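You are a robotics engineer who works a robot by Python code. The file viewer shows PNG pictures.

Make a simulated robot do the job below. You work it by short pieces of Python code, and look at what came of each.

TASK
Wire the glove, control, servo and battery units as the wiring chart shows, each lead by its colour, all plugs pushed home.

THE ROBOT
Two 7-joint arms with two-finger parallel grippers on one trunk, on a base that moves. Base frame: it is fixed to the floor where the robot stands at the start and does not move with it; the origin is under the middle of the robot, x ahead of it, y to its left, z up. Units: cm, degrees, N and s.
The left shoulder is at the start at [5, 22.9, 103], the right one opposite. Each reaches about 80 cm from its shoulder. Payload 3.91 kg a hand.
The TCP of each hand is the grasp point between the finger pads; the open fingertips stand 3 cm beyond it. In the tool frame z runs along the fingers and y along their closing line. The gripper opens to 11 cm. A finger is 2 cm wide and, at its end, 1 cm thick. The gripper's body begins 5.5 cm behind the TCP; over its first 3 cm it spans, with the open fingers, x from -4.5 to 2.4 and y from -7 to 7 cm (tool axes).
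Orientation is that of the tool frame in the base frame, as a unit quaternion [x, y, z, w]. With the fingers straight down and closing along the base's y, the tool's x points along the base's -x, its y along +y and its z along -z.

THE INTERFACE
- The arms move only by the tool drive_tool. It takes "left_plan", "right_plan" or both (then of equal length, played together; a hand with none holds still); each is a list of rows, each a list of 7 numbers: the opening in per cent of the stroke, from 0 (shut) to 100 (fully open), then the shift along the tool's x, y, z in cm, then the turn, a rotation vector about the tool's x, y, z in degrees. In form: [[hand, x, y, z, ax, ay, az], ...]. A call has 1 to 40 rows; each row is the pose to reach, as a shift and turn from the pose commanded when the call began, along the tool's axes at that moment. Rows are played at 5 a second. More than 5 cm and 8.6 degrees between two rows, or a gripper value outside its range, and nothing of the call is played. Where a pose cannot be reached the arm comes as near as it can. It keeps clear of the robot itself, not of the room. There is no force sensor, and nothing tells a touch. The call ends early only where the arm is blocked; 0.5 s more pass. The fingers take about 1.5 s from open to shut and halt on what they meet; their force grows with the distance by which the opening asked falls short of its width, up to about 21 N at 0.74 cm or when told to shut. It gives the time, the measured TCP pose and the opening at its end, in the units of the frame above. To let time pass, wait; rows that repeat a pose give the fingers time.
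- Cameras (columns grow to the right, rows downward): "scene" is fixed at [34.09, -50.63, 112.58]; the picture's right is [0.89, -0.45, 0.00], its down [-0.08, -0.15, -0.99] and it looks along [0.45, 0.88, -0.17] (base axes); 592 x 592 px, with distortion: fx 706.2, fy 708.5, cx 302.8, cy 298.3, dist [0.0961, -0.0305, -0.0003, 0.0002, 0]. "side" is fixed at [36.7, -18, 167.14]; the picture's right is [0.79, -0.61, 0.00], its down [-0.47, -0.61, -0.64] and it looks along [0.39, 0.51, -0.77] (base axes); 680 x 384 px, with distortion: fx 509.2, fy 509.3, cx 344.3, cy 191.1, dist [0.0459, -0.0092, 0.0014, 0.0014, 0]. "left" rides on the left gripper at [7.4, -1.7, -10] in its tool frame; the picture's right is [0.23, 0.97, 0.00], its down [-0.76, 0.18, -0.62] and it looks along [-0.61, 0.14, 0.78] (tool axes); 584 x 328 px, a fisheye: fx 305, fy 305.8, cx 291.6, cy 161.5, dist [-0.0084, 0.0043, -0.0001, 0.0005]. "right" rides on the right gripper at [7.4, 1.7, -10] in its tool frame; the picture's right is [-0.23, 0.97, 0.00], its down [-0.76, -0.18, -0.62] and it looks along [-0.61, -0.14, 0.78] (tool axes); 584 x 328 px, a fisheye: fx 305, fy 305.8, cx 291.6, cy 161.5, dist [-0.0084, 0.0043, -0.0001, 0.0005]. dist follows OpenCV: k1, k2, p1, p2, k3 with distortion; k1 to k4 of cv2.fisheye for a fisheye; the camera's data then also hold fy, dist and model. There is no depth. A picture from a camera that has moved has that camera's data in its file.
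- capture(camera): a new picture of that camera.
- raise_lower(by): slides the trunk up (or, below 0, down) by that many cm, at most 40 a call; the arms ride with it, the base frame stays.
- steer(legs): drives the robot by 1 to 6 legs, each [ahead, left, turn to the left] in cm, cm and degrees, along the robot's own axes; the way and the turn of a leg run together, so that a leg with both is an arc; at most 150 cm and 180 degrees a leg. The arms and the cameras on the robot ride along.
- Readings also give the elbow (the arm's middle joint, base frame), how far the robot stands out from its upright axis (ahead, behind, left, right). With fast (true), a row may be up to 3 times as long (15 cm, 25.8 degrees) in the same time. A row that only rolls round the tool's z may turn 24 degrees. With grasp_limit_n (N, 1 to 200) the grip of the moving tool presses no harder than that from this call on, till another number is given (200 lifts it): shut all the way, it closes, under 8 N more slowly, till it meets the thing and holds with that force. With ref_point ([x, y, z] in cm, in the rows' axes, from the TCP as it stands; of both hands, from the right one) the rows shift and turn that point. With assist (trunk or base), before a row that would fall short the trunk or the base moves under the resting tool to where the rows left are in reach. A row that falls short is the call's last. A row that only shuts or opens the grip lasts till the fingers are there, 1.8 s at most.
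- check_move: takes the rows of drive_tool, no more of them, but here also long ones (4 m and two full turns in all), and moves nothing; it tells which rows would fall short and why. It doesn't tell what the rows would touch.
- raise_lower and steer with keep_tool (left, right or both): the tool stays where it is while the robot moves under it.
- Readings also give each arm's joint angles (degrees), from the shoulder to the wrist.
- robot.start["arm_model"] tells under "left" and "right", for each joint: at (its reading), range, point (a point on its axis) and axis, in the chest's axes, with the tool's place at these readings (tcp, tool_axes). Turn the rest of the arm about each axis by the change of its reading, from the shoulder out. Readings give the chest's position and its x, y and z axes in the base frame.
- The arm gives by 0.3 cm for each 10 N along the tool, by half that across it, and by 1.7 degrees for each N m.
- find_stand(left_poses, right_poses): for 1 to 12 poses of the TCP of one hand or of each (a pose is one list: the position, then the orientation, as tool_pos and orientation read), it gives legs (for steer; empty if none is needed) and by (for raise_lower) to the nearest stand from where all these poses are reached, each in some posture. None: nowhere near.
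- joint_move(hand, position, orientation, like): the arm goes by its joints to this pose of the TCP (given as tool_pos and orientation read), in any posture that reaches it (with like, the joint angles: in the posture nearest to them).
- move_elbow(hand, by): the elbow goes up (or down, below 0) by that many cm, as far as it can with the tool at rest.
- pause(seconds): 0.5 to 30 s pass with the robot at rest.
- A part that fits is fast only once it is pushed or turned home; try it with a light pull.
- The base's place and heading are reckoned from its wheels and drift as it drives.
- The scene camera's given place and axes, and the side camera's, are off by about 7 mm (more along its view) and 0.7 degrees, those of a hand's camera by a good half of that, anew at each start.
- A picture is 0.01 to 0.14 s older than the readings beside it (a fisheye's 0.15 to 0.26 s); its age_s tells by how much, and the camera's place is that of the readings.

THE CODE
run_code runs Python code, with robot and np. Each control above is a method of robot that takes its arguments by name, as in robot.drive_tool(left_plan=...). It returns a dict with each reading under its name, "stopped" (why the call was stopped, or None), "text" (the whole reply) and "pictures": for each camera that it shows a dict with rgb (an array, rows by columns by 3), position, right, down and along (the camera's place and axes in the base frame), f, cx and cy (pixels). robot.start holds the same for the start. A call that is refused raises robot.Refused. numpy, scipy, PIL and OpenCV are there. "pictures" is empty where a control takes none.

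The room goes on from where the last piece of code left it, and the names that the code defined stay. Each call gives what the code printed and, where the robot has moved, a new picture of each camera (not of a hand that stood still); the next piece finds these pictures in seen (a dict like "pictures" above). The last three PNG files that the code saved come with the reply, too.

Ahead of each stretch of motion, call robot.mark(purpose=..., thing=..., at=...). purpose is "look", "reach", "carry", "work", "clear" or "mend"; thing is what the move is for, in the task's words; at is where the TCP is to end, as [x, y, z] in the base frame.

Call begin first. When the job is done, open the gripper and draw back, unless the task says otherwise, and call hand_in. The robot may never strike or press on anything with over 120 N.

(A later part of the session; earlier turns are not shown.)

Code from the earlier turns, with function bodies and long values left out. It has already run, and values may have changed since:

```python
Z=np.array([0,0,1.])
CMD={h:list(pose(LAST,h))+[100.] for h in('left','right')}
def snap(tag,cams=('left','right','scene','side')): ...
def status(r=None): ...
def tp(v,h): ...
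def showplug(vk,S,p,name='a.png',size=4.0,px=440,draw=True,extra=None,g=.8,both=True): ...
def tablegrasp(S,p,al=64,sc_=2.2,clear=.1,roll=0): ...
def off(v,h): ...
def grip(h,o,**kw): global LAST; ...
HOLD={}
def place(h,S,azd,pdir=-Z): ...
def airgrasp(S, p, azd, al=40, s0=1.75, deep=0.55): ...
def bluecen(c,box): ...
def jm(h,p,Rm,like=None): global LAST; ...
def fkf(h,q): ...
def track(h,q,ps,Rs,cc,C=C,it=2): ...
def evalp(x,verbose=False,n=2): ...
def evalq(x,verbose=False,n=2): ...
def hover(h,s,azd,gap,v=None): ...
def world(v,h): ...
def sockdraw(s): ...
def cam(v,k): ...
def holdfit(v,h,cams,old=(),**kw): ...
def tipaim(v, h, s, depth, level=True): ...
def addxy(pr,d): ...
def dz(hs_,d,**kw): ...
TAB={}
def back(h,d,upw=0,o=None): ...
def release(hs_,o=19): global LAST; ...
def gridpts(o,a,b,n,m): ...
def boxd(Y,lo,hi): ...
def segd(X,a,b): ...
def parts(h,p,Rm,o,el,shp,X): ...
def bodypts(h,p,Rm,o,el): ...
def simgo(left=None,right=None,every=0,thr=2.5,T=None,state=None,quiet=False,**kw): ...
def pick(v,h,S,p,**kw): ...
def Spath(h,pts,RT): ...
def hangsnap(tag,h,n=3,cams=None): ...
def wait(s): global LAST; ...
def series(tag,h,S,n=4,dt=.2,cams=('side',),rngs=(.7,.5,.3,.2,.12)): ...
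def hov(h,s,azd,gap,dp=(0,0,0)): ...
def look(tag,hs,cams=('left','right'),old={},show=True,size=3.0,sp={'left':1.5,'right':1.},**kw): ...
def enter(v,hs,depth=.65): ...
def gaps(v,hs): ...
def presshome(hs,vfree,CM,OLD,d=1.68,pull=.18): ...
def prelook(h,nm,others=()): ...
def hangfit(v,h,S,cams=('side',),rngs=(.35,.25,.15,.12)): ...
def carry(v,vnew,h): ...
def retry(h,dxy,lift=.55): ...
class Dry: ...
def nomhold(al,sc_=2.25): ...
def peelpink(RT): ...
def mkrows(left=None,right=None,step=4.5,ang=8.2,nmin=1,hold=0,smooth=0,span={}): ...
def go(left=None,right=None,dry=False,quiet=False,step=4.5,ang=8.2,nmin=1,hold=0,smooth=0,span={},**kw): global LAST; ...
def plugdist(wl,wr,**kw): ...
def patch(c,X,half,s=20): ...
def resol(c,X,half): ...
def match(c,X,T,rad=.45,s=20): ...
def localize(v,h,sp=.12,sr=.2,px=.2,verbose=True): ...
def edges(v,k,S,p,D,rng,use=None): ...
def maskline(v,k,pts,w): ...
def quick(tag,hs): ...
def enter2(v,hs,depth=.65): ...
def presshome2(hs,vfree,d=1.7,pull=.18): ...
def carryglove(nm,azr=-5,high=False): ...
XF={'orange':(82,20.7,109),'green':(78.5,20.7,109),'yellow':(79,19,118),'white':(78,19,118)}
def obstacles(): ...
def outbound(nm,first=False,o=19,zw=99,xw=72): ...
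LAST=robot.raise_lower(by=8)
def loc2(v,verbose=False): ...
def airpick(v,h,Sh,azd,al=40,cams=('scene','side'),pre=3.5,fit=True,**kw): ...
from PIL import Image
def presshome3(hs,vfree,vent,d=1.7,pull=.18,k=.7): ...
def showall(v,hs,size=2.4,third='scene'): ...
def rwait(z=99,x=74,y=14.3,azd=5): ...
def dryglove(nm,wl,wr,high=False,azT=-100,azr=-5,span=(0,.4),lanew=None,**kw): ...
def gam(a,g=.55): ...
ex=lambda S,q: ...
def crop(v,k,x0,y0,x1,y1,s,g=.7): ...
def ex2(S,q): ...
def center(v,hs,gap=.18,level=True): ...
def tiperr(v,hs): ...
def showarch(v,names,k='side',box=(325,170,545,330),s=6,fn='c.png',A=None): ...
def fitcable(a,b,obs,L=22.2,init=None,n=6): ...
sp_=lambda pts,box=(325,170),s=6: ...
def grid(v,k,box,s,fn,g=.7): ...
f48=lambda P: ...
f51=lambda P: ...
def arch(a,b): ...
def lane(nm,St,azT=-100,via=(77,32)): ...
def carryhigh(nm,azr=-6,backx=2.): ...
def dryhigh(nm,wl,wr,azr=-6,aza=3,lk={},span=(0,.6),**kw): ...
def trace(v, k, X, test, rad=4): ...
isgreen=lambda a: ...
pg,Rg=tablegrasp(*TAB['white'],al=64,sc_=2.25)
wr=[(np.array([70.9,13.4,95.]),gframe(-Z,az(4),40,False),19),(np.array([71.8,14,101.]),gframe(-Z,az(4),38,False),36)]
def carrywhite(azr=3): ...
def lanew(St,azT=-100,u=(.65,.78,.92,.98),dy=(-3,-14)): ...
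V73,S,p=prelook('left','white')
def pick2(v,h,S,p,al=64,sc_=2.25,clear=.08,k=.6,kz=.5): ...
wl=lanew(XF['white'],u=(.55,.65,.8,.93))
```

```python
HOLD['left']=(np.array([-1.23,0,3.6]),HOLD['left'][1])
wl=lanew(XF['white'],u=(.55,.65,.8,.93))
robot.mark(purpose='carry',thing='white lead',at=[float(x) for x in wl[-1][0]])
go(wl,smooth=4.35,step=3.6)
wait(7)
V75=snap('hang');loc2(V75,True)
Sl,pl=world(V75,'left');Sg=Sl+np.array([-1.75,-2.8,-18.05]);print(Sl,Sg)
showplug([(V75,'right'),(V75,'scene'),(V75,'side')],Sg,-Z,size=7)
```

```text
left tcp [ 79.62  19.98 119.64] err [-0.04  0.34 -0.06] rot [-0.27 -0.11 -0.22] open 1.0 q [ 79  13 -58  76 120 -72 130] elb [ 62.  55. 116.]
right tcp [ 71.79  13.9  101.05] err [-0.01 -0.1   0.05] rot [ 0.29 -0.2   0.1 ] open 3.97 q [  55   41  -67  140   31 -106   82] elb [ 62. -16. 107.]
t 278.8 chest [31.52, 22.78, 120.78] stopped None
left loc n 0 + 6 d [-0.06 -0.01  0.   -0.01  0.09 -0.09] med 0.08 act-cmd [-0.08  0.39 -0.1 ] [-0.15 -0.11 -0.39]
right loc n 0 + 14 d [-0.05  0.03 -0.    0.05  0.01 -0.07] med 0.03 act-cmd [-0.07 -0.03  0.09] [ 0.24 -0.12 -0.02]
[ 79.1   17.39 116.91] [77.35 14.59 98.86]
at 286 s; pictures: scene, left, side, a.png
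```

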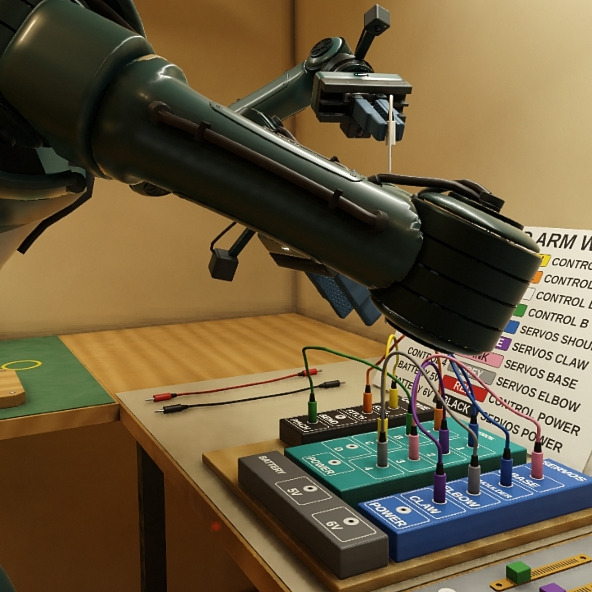

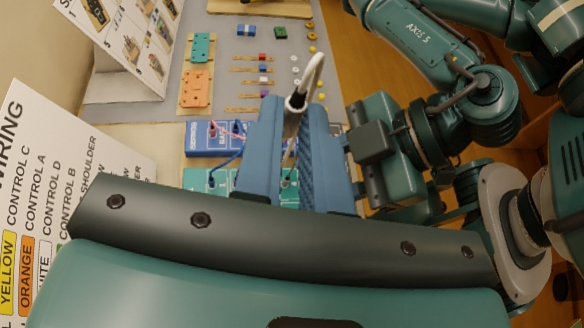

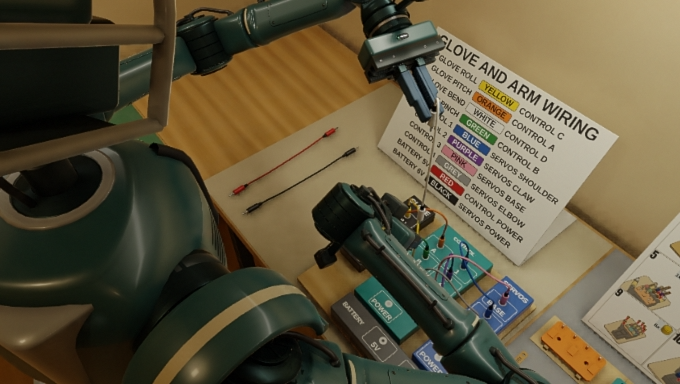

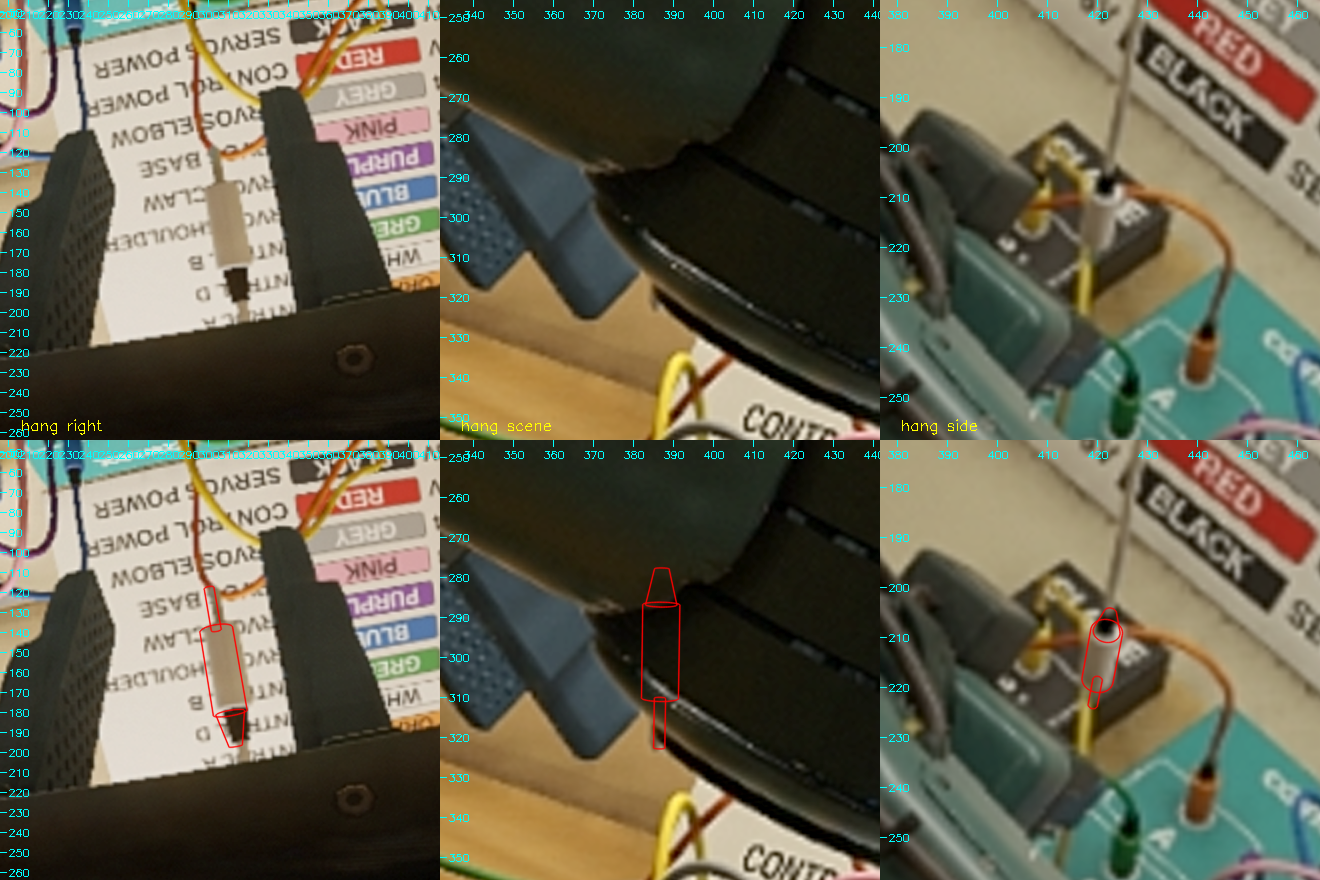

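```python
Sh=hangfit(V75,'right',Sg+[-.1,.08,-.05],cams=('side',));print(Sh-Sl)
assert np.linalg.norm(Sh-Sg)<.5
robot.mark(purpose='reach',thing='white lead, hanging plug',at=[float(x) for x in airgrasp(Sh,-Z,3)[0]])
V76=airpick(V75,'right',Sh,3,cams=(),pre=2.6)
H0={h:HOLD[h] for h in HOLD}
wl,wr=carrywhite();plugdist(wl,wr,step=3.);simgo(wl,wr,step=3.,hold=1)
```

```text
S [77.05 14.74 98.85] p [-0.043, -0.009, -0.999] sd [0.03 0.01 0.01 0.34 0.8 ] n [51, 44] med 0.25 {}
[ -2.06  -2.65 -18.06]
right 3 rows; margins [112.  62.  79.   4. 132.   7.  90.] maxerr 0.00 end [  58.   40.  -66.  134.   32. -104.   79.] [ 63. -15. 108.] 
     near: {}
     hand-hand (6.7, 3.0)
open 0.95
left loc n 0 + 6 d [-0.06  0.02 -0.01  0.05  0.1  -0.1 ] med 0.09 act-cmd [-0.08  0.37 -0.17] [-0.15 -0.1  -0.34]
right loc n 0 + 4 d [-0.02 -0.01 -0.01 -0.03  0.01 -0.02] med 0.06 act-cmd [ 0.02 -0.13  0.06] [ 0.57  0.15 -0.01]
expected (array([1.15, 0.  , 3.72]), array([0.64, 0.  , 0.77]))
plug distance [18.5, 17.9, 16.8, 16.0, 15.3, 14.5, 13.9, 13.4, 12.9, 12.2, 11.1, 10.3, 10.1, 10.1]
left 13 rows; margins [91. 36. 83. 50. 45. 43. 39.] maxerr 0.00 end [ 44.  26. -64.  79. 111. -54. 103.] [ 52.  61. 101.] 
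     near: {'finger/orange': (2.0, 11.5), 'finger/green': (2.0, 13.0), 'finger/units': (2.3, 13.0)}
right 13 rows; margins [109.  63.  66.   6. 132.  10.  85.] maxerr 0.00 end [ 43.  42. -81. 131.   9. -92.  87.] [ 59. -16. 103.] 
     near: {'palm/green': (2.2, 13.0), 'finger/units': (2.5, 13.0)}
     hand-hand (6.5, 1.5)
at 288 s; pictures: scene, right, side, a.png
```

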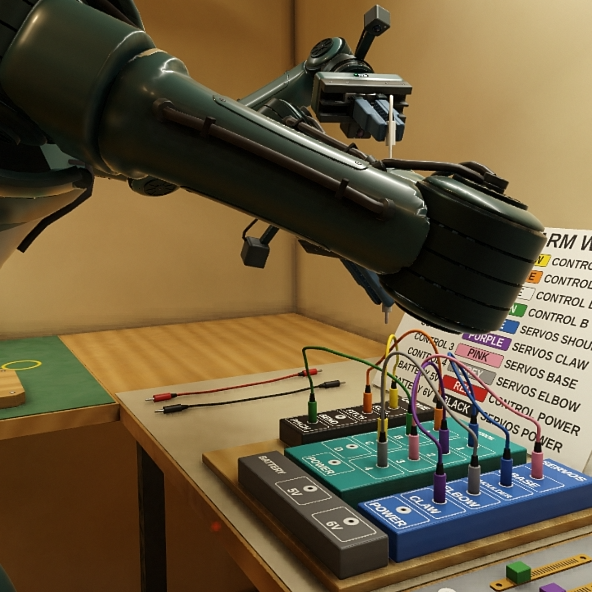

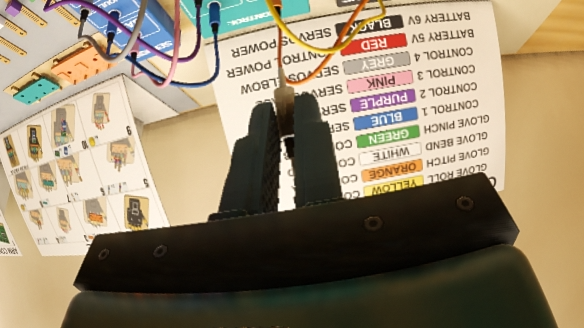

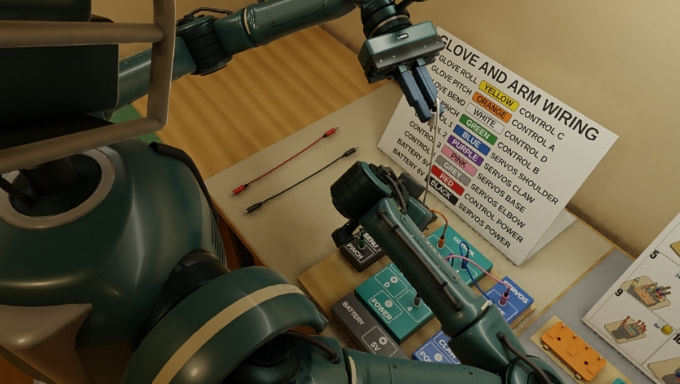

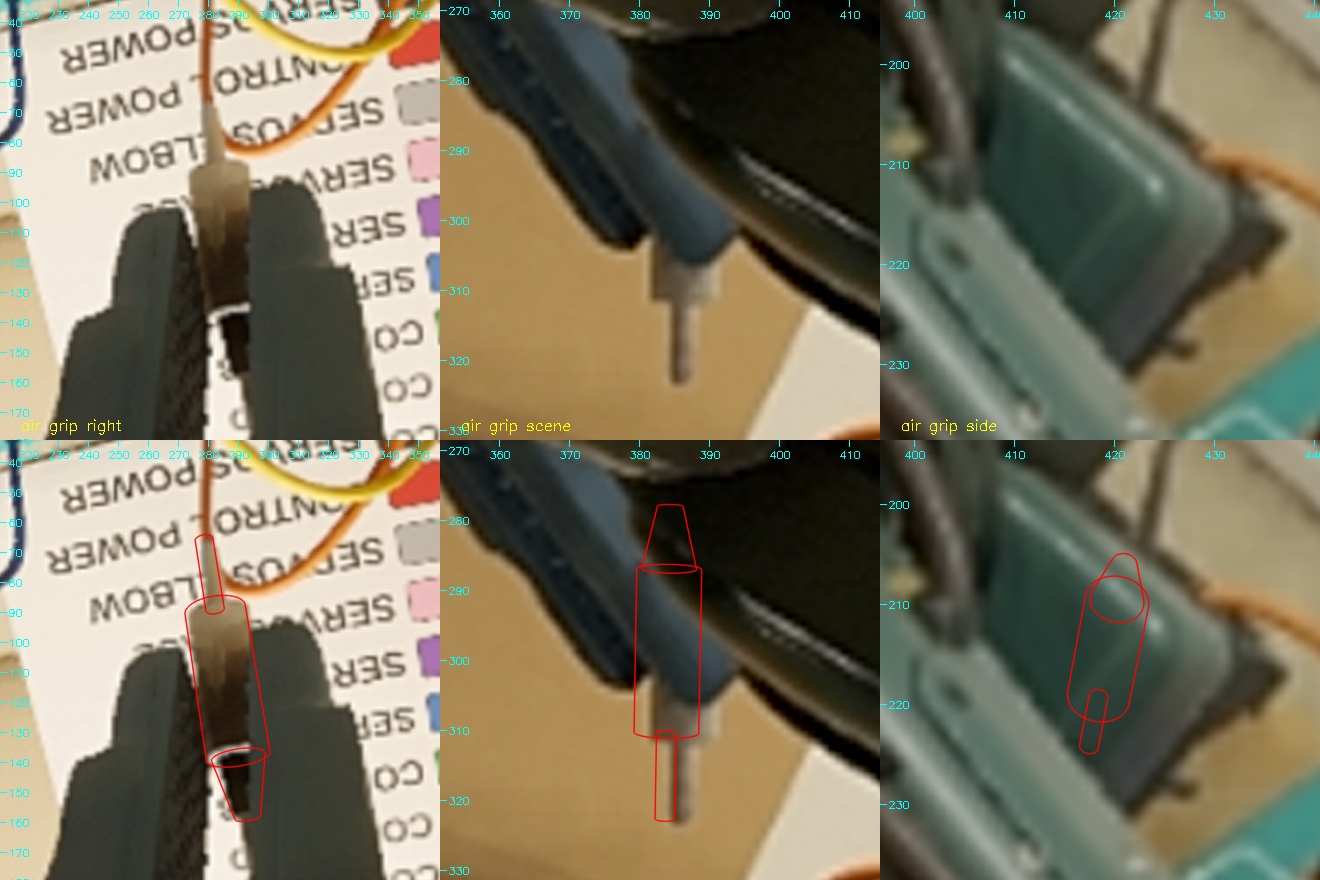

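```python
HOLD['right']=(HOLD['right'][0]+np.array([-.21,0,.19]),HOLD['right'][1])
S,p=holdfit(V76,'right',('right','scene'),sS=.2,sp=2,rngs=(.2,.15,.1,.1))
showplug([(V76,k) for k in('right','scene')],S,p,'c.png',size=3.5)
assert abs(HOLD['right'][0][2]-3.92)<.15
H0={h:HOLD[h] for h in HOLD}
wl,wr=carrywhite()
robot.mark(purpose='carry',thing='white lead, to BEND and D',at=[float(x) for x in wl[-1][0]])
go(wl,wr,step=3.,hold=2)
hs={'left':'BEND','right':'D'}
V77=snap('hover');loc2(V77,True);print(tiperr(V77,hs))
showall(V77,hs,3)
```

```text
S [77.36 14.68 98.74] p [-0.026, 0.008, -1.0] sd [0.02 0.01 0.02 0.44 0.94] n [25, 18] med 0.21 {}
right hold S [0.97 0.   4.  ] p [0.66 0.   0.75] alpha 41.2
left tcp [76.45 26.65 88.56] err [-0.19  0.2   0.1 ] rot [-0.22  0.12 -0.27] open 1.0 q [ 44  26 -63  79 111 -54 103] elb [ 52.  61. 101.]
right tcp [70.81 14.36 89.44] err [-0.14  0.06  0.04] rot [0.4  0.31 0.43] open 0.95 q [ 42  43 -82 132   7 -92  87] elb [ 59. -17. 103.]
t 290.7 chest [31.46, 22.68, 120.81] stopped None
left loc n 0 + 17 d [ 0.12  0.02 -0.11 -0.07  0.01 -0.05] med 0.03 act-cmd [-0.11  0.21 -0.02] [-0.28  0.09 -0.32]
right loc n 4 + 17 d [ 0.06 -0.   -0.04  0.02  0.03 -0.05] med 0.05 act-cmd [-0.12  0.03  0.02] [0.39 0.35 0.37]
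{'left': array([-0.13,  0.19,  0.4 ]), 'right': array([-0.15,  0.07,  0.41])}
at 291 s; pictures: scene, right, left, side, c.png, a.png, b.png
```

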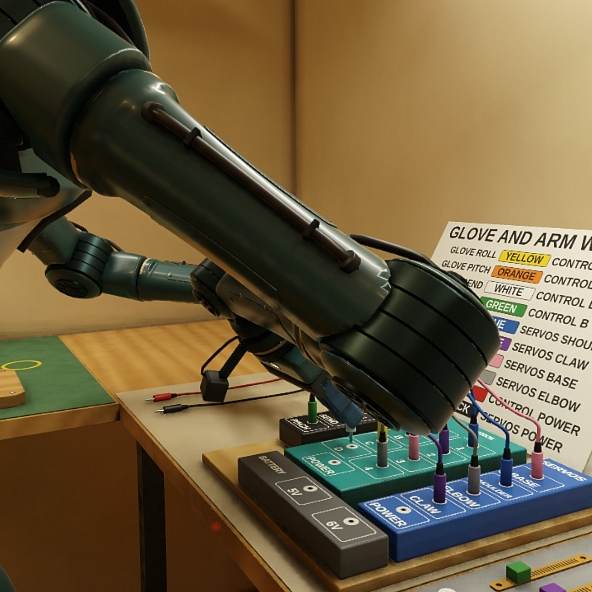

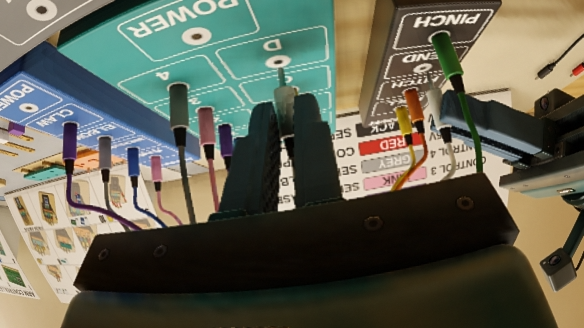

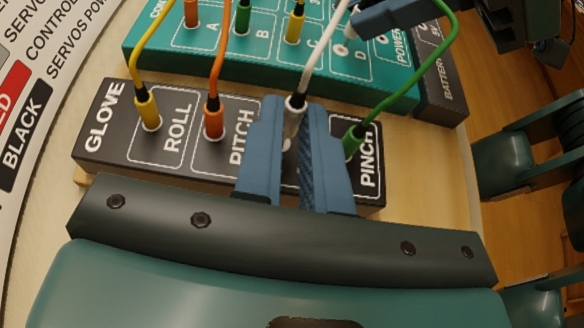

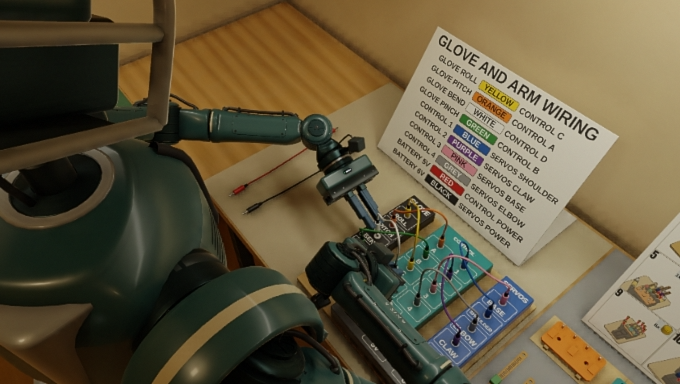

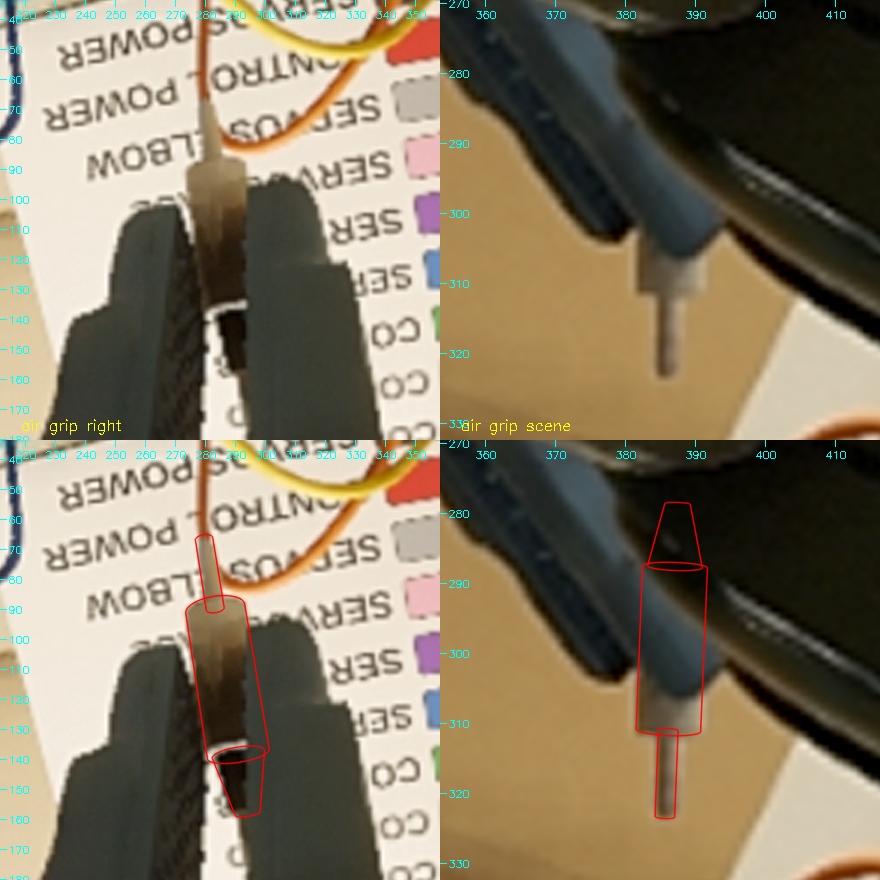

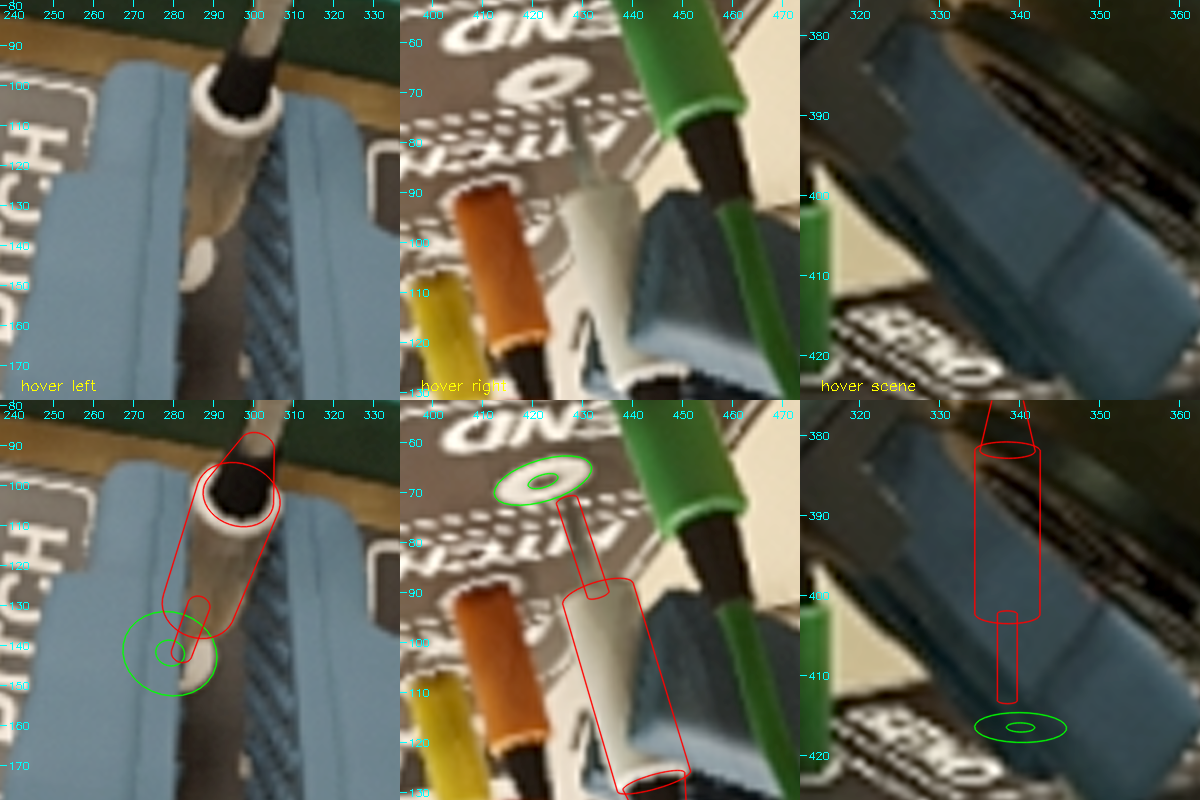

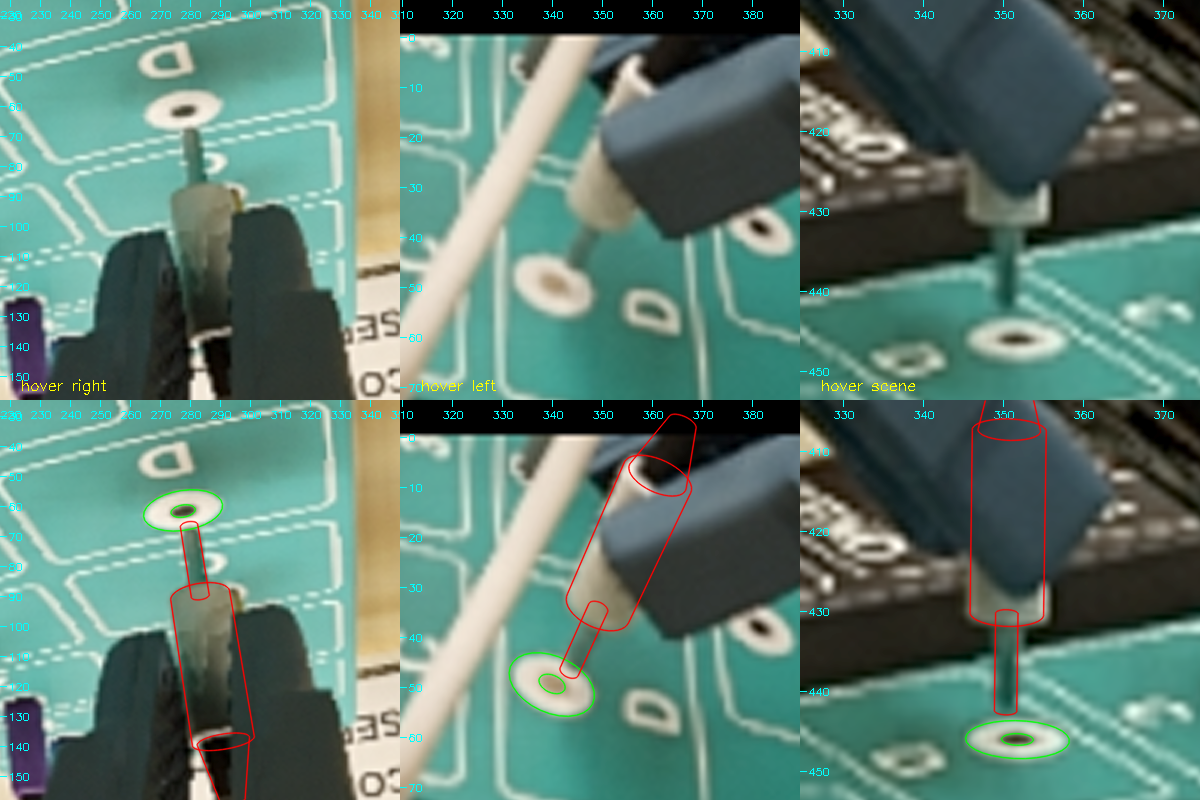

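```python
holdfit(V77,'left',('left','right'),sp=1.,sS=.15);holdfit(V77,'right',('right','left','scene'),sp=1.,sS=.15);print(tiperr(V77,hs))
assert max(np.linalg.norm(HOLD[h][0]-H0[h][0]) for h in hs)<.15
robot.mark(purpose='work',thing='white lead: plugs into BEND and D',at=[76.64,26.4,86.7])
V78=center(V77,hs,gap=.2)
if max(np.linalg.norm(e[:2]) for e in tiperr(V78,hs).values())<.16:
    V79=enter2(V78,hs);showall(V79,hs,2.4)
else: showall(V78,hs,2.4)
```

```text
S [76.51 23.93 85.81] p [0.003, 0.009, -1.0] sd [0.02 0.02 0.01 0.4  0.33] n [18, 37] med 0.24 {}
left hold S [-1.16 -0.    3.61] p [-0.9  -0.    0.43] alpha 64.4
S [72.71 14.46 85.76] p [-0.024, 0.002, -1.0] sd [0.01 0.01 0.01 0.38 0.46] n [25, 28, 19] med 0.25 {}
right hold S [0.98 0.01 4.  ] p [ 0.67 -0.    0.74] alpha 42.3
{'left': array([-0.13,  0.17,  0.46]), 'right': array([-0.18,  0.07,  0.41])}
centred left BEND tip-sock [-0.04  0.08  0.2 ] act-cmd [-0.15  0.29 -0.01]
centred right D tip-sock [ 0.17 -0.06  0.2 ] act-cmd [ 0.04 -0.01  0.02]
at 292 s; pictures: scene, side, a.png, b.png
```

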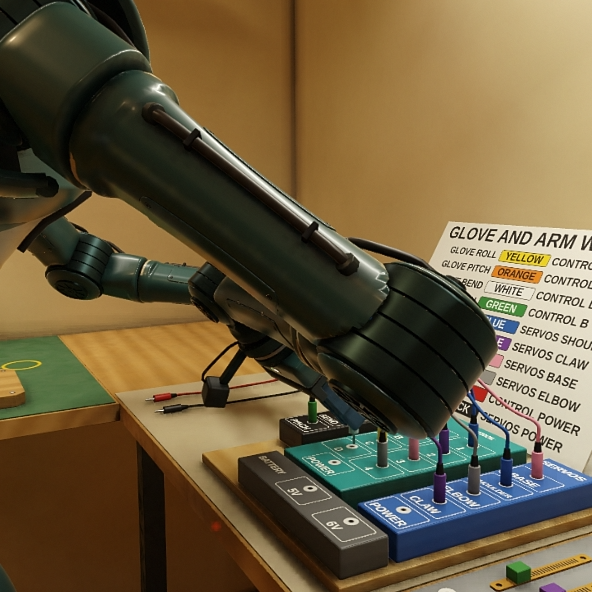

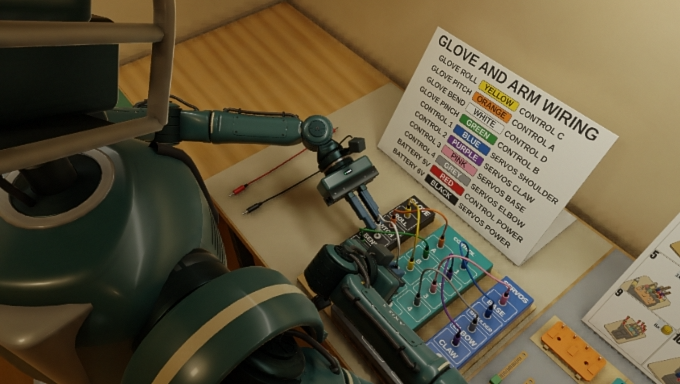

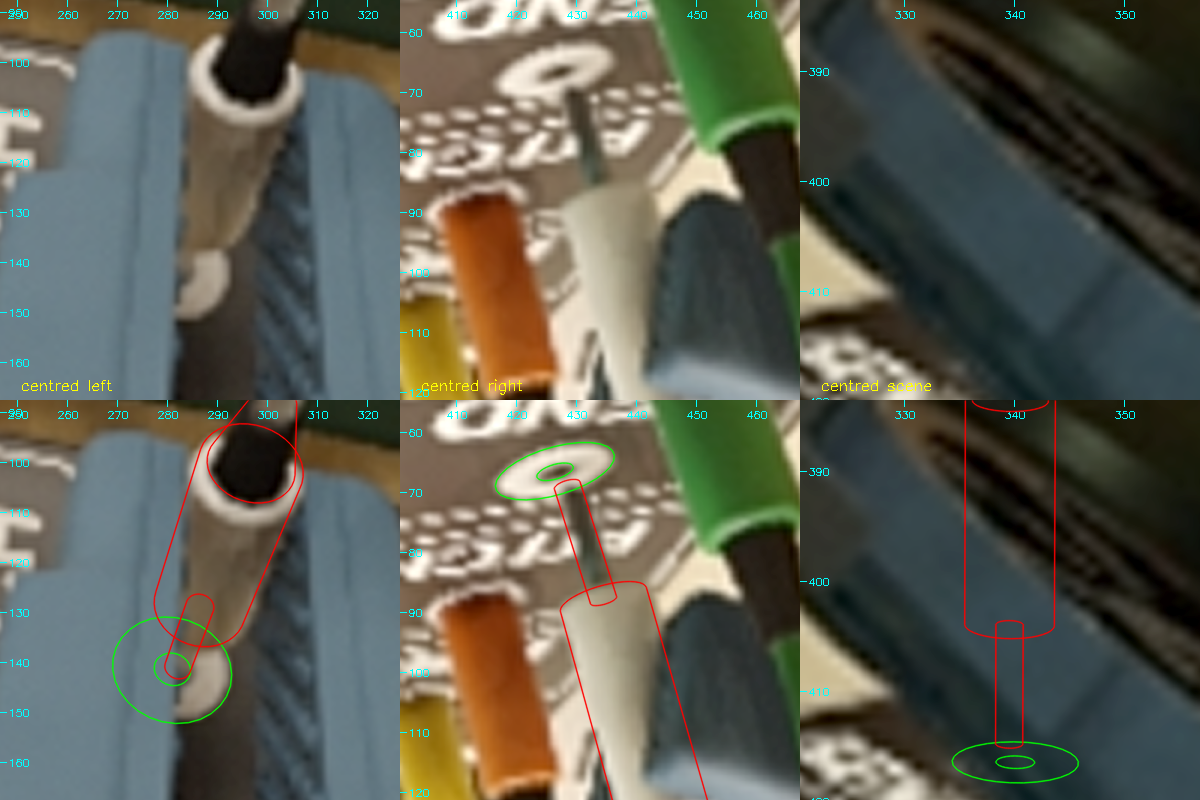

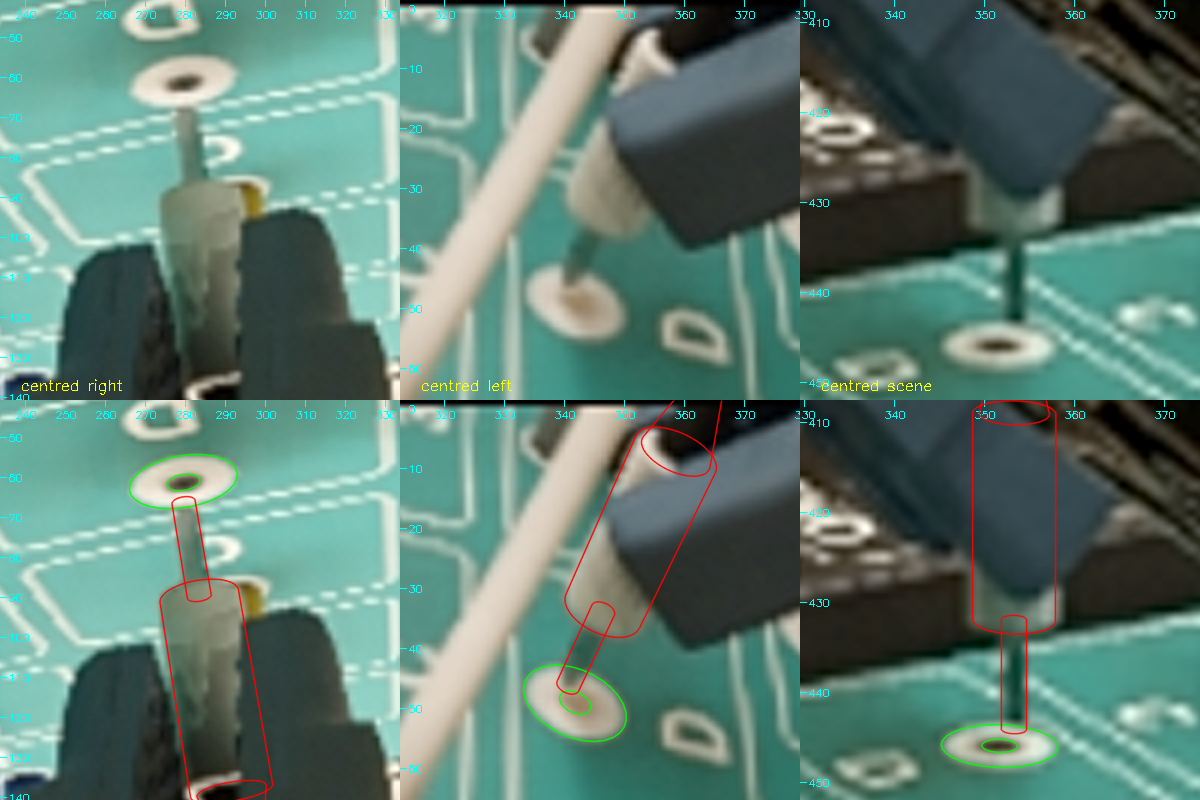

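```python
def enter3(v,hs,depth=.65,gain={}):
    E=tiperr(v,hs);w={}
    for h,s in hs.items():
        d=np.r_[(1-gain.get(h,1.))*E[h][:2],0];a=tipaim(v,h,s,-.1,False);b=tipaim(v,h,s,depth,False);w[h]=[(a[0]+d,a[1],0),(b[0]+d,b[1],0)]
    go(**w,step=.28,nmin=5,quiet=True);return quick('entered',hs)
V79=enter3(V78,hs,gain={'right':.65});showall(V79,hs,2.4)
```

```text
entered left BEND tip-sock [-0.04 -0.03 -0.5 ] act-cmd [-0.16  0.27  0.13]
entered right D tip-sock [-0.06  0.01 -0.4 ] act-cmd [-0.11  0.01  0.26]
at 293 s; pictures: scene, right, left, side, a.png, b.png
```

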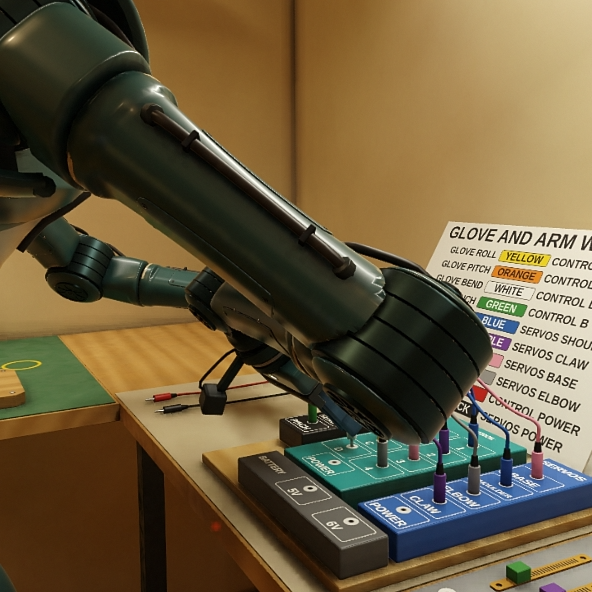

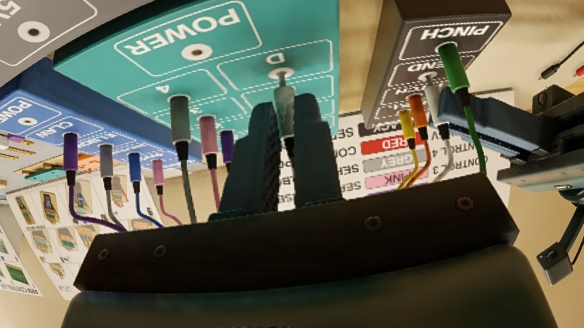

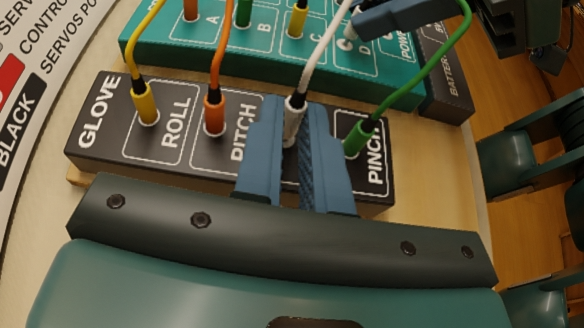

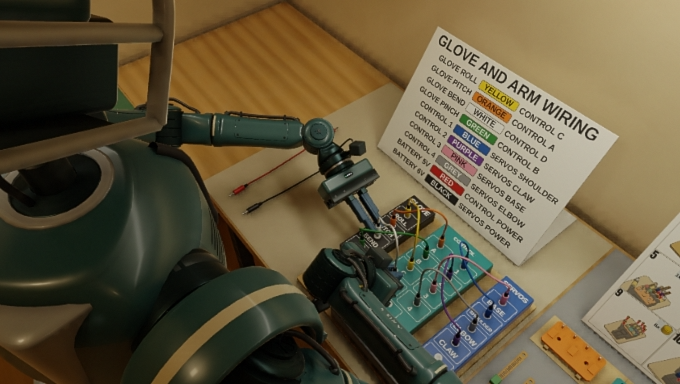

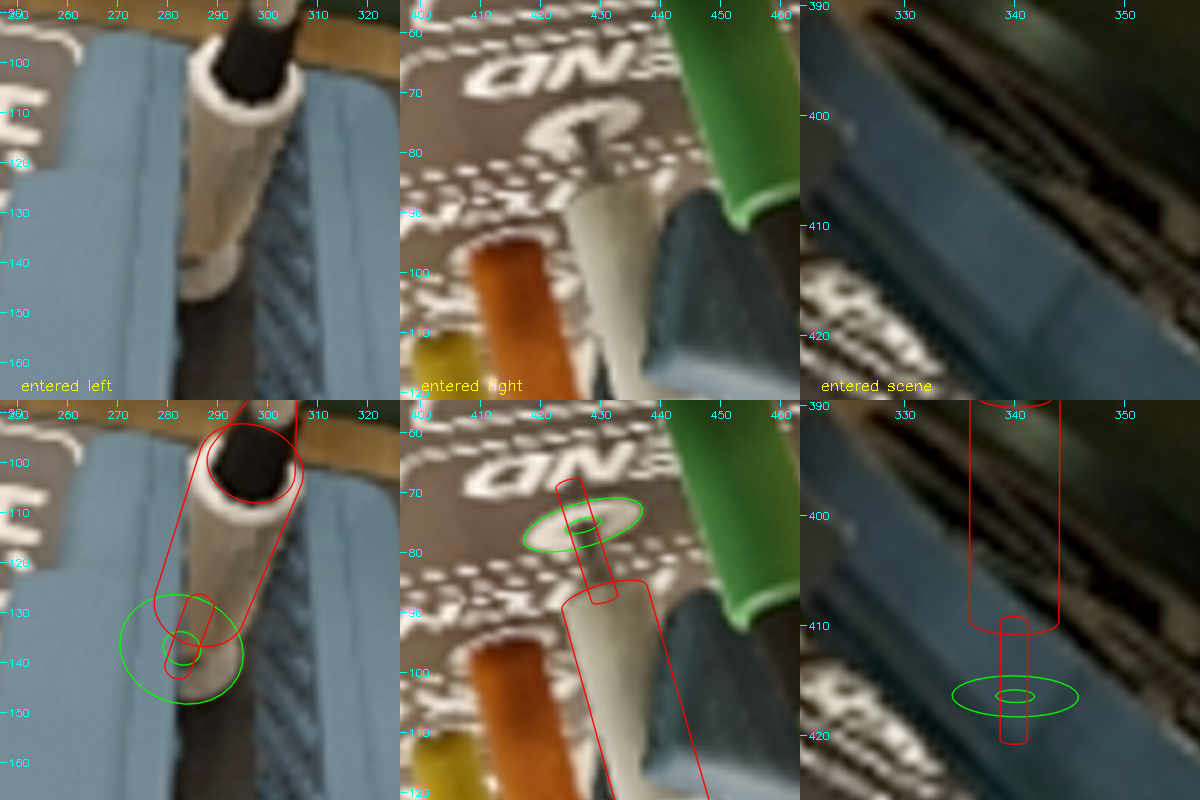

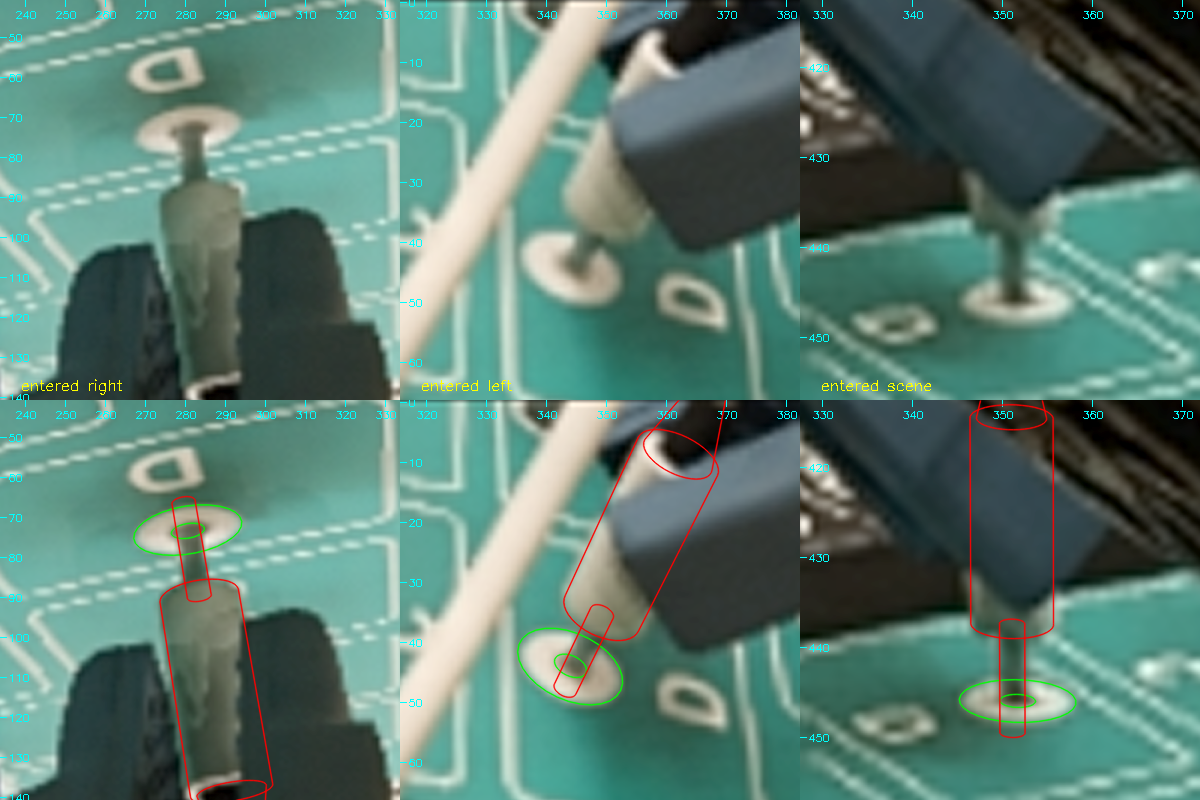

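```python
V80=presshome3(hs,V78,V79)
Image.fromarray(gam(V80['side']['rgb'][170:330,295:515])).resize((1320,960),Image.BICUBIC).save('c.png')
```

```text
home left BEND tip-sock [-0.01 -0.08 -1.41] act-cmd [-0.19  0.26  0.88]
home right D tip-sock [ 0.    0.03 -1.44] act-cmd [-0.15  0.04  0.9 ]
gaps {'left': np.float64(-0.005463475353153058), 'right': np.float64(-0.037540184776474916)} lag {'left': np.float64(0.8913113116062874), 'right': np.float64(0.8773786291290975)}
pull left BEND tip-sock [-0.01 -0.08 -1.38] act-cmd [-0.17  0.21 -0.13]
pull right D tip-sock [-0.02  0.02 -1.44] act-cmd [-0.09  0.03 -0.13]
after pull {'left': np.float64(0.02066184192707965), 'right': np.float64(-0.04181969032957511)} lag {'left': np.float64(-0.12084331568351558), 'right': np.float64(-0.15206019265906434)}
at 295 s; pictures: scene, right, left, side, a.png, b.png, c.png
```

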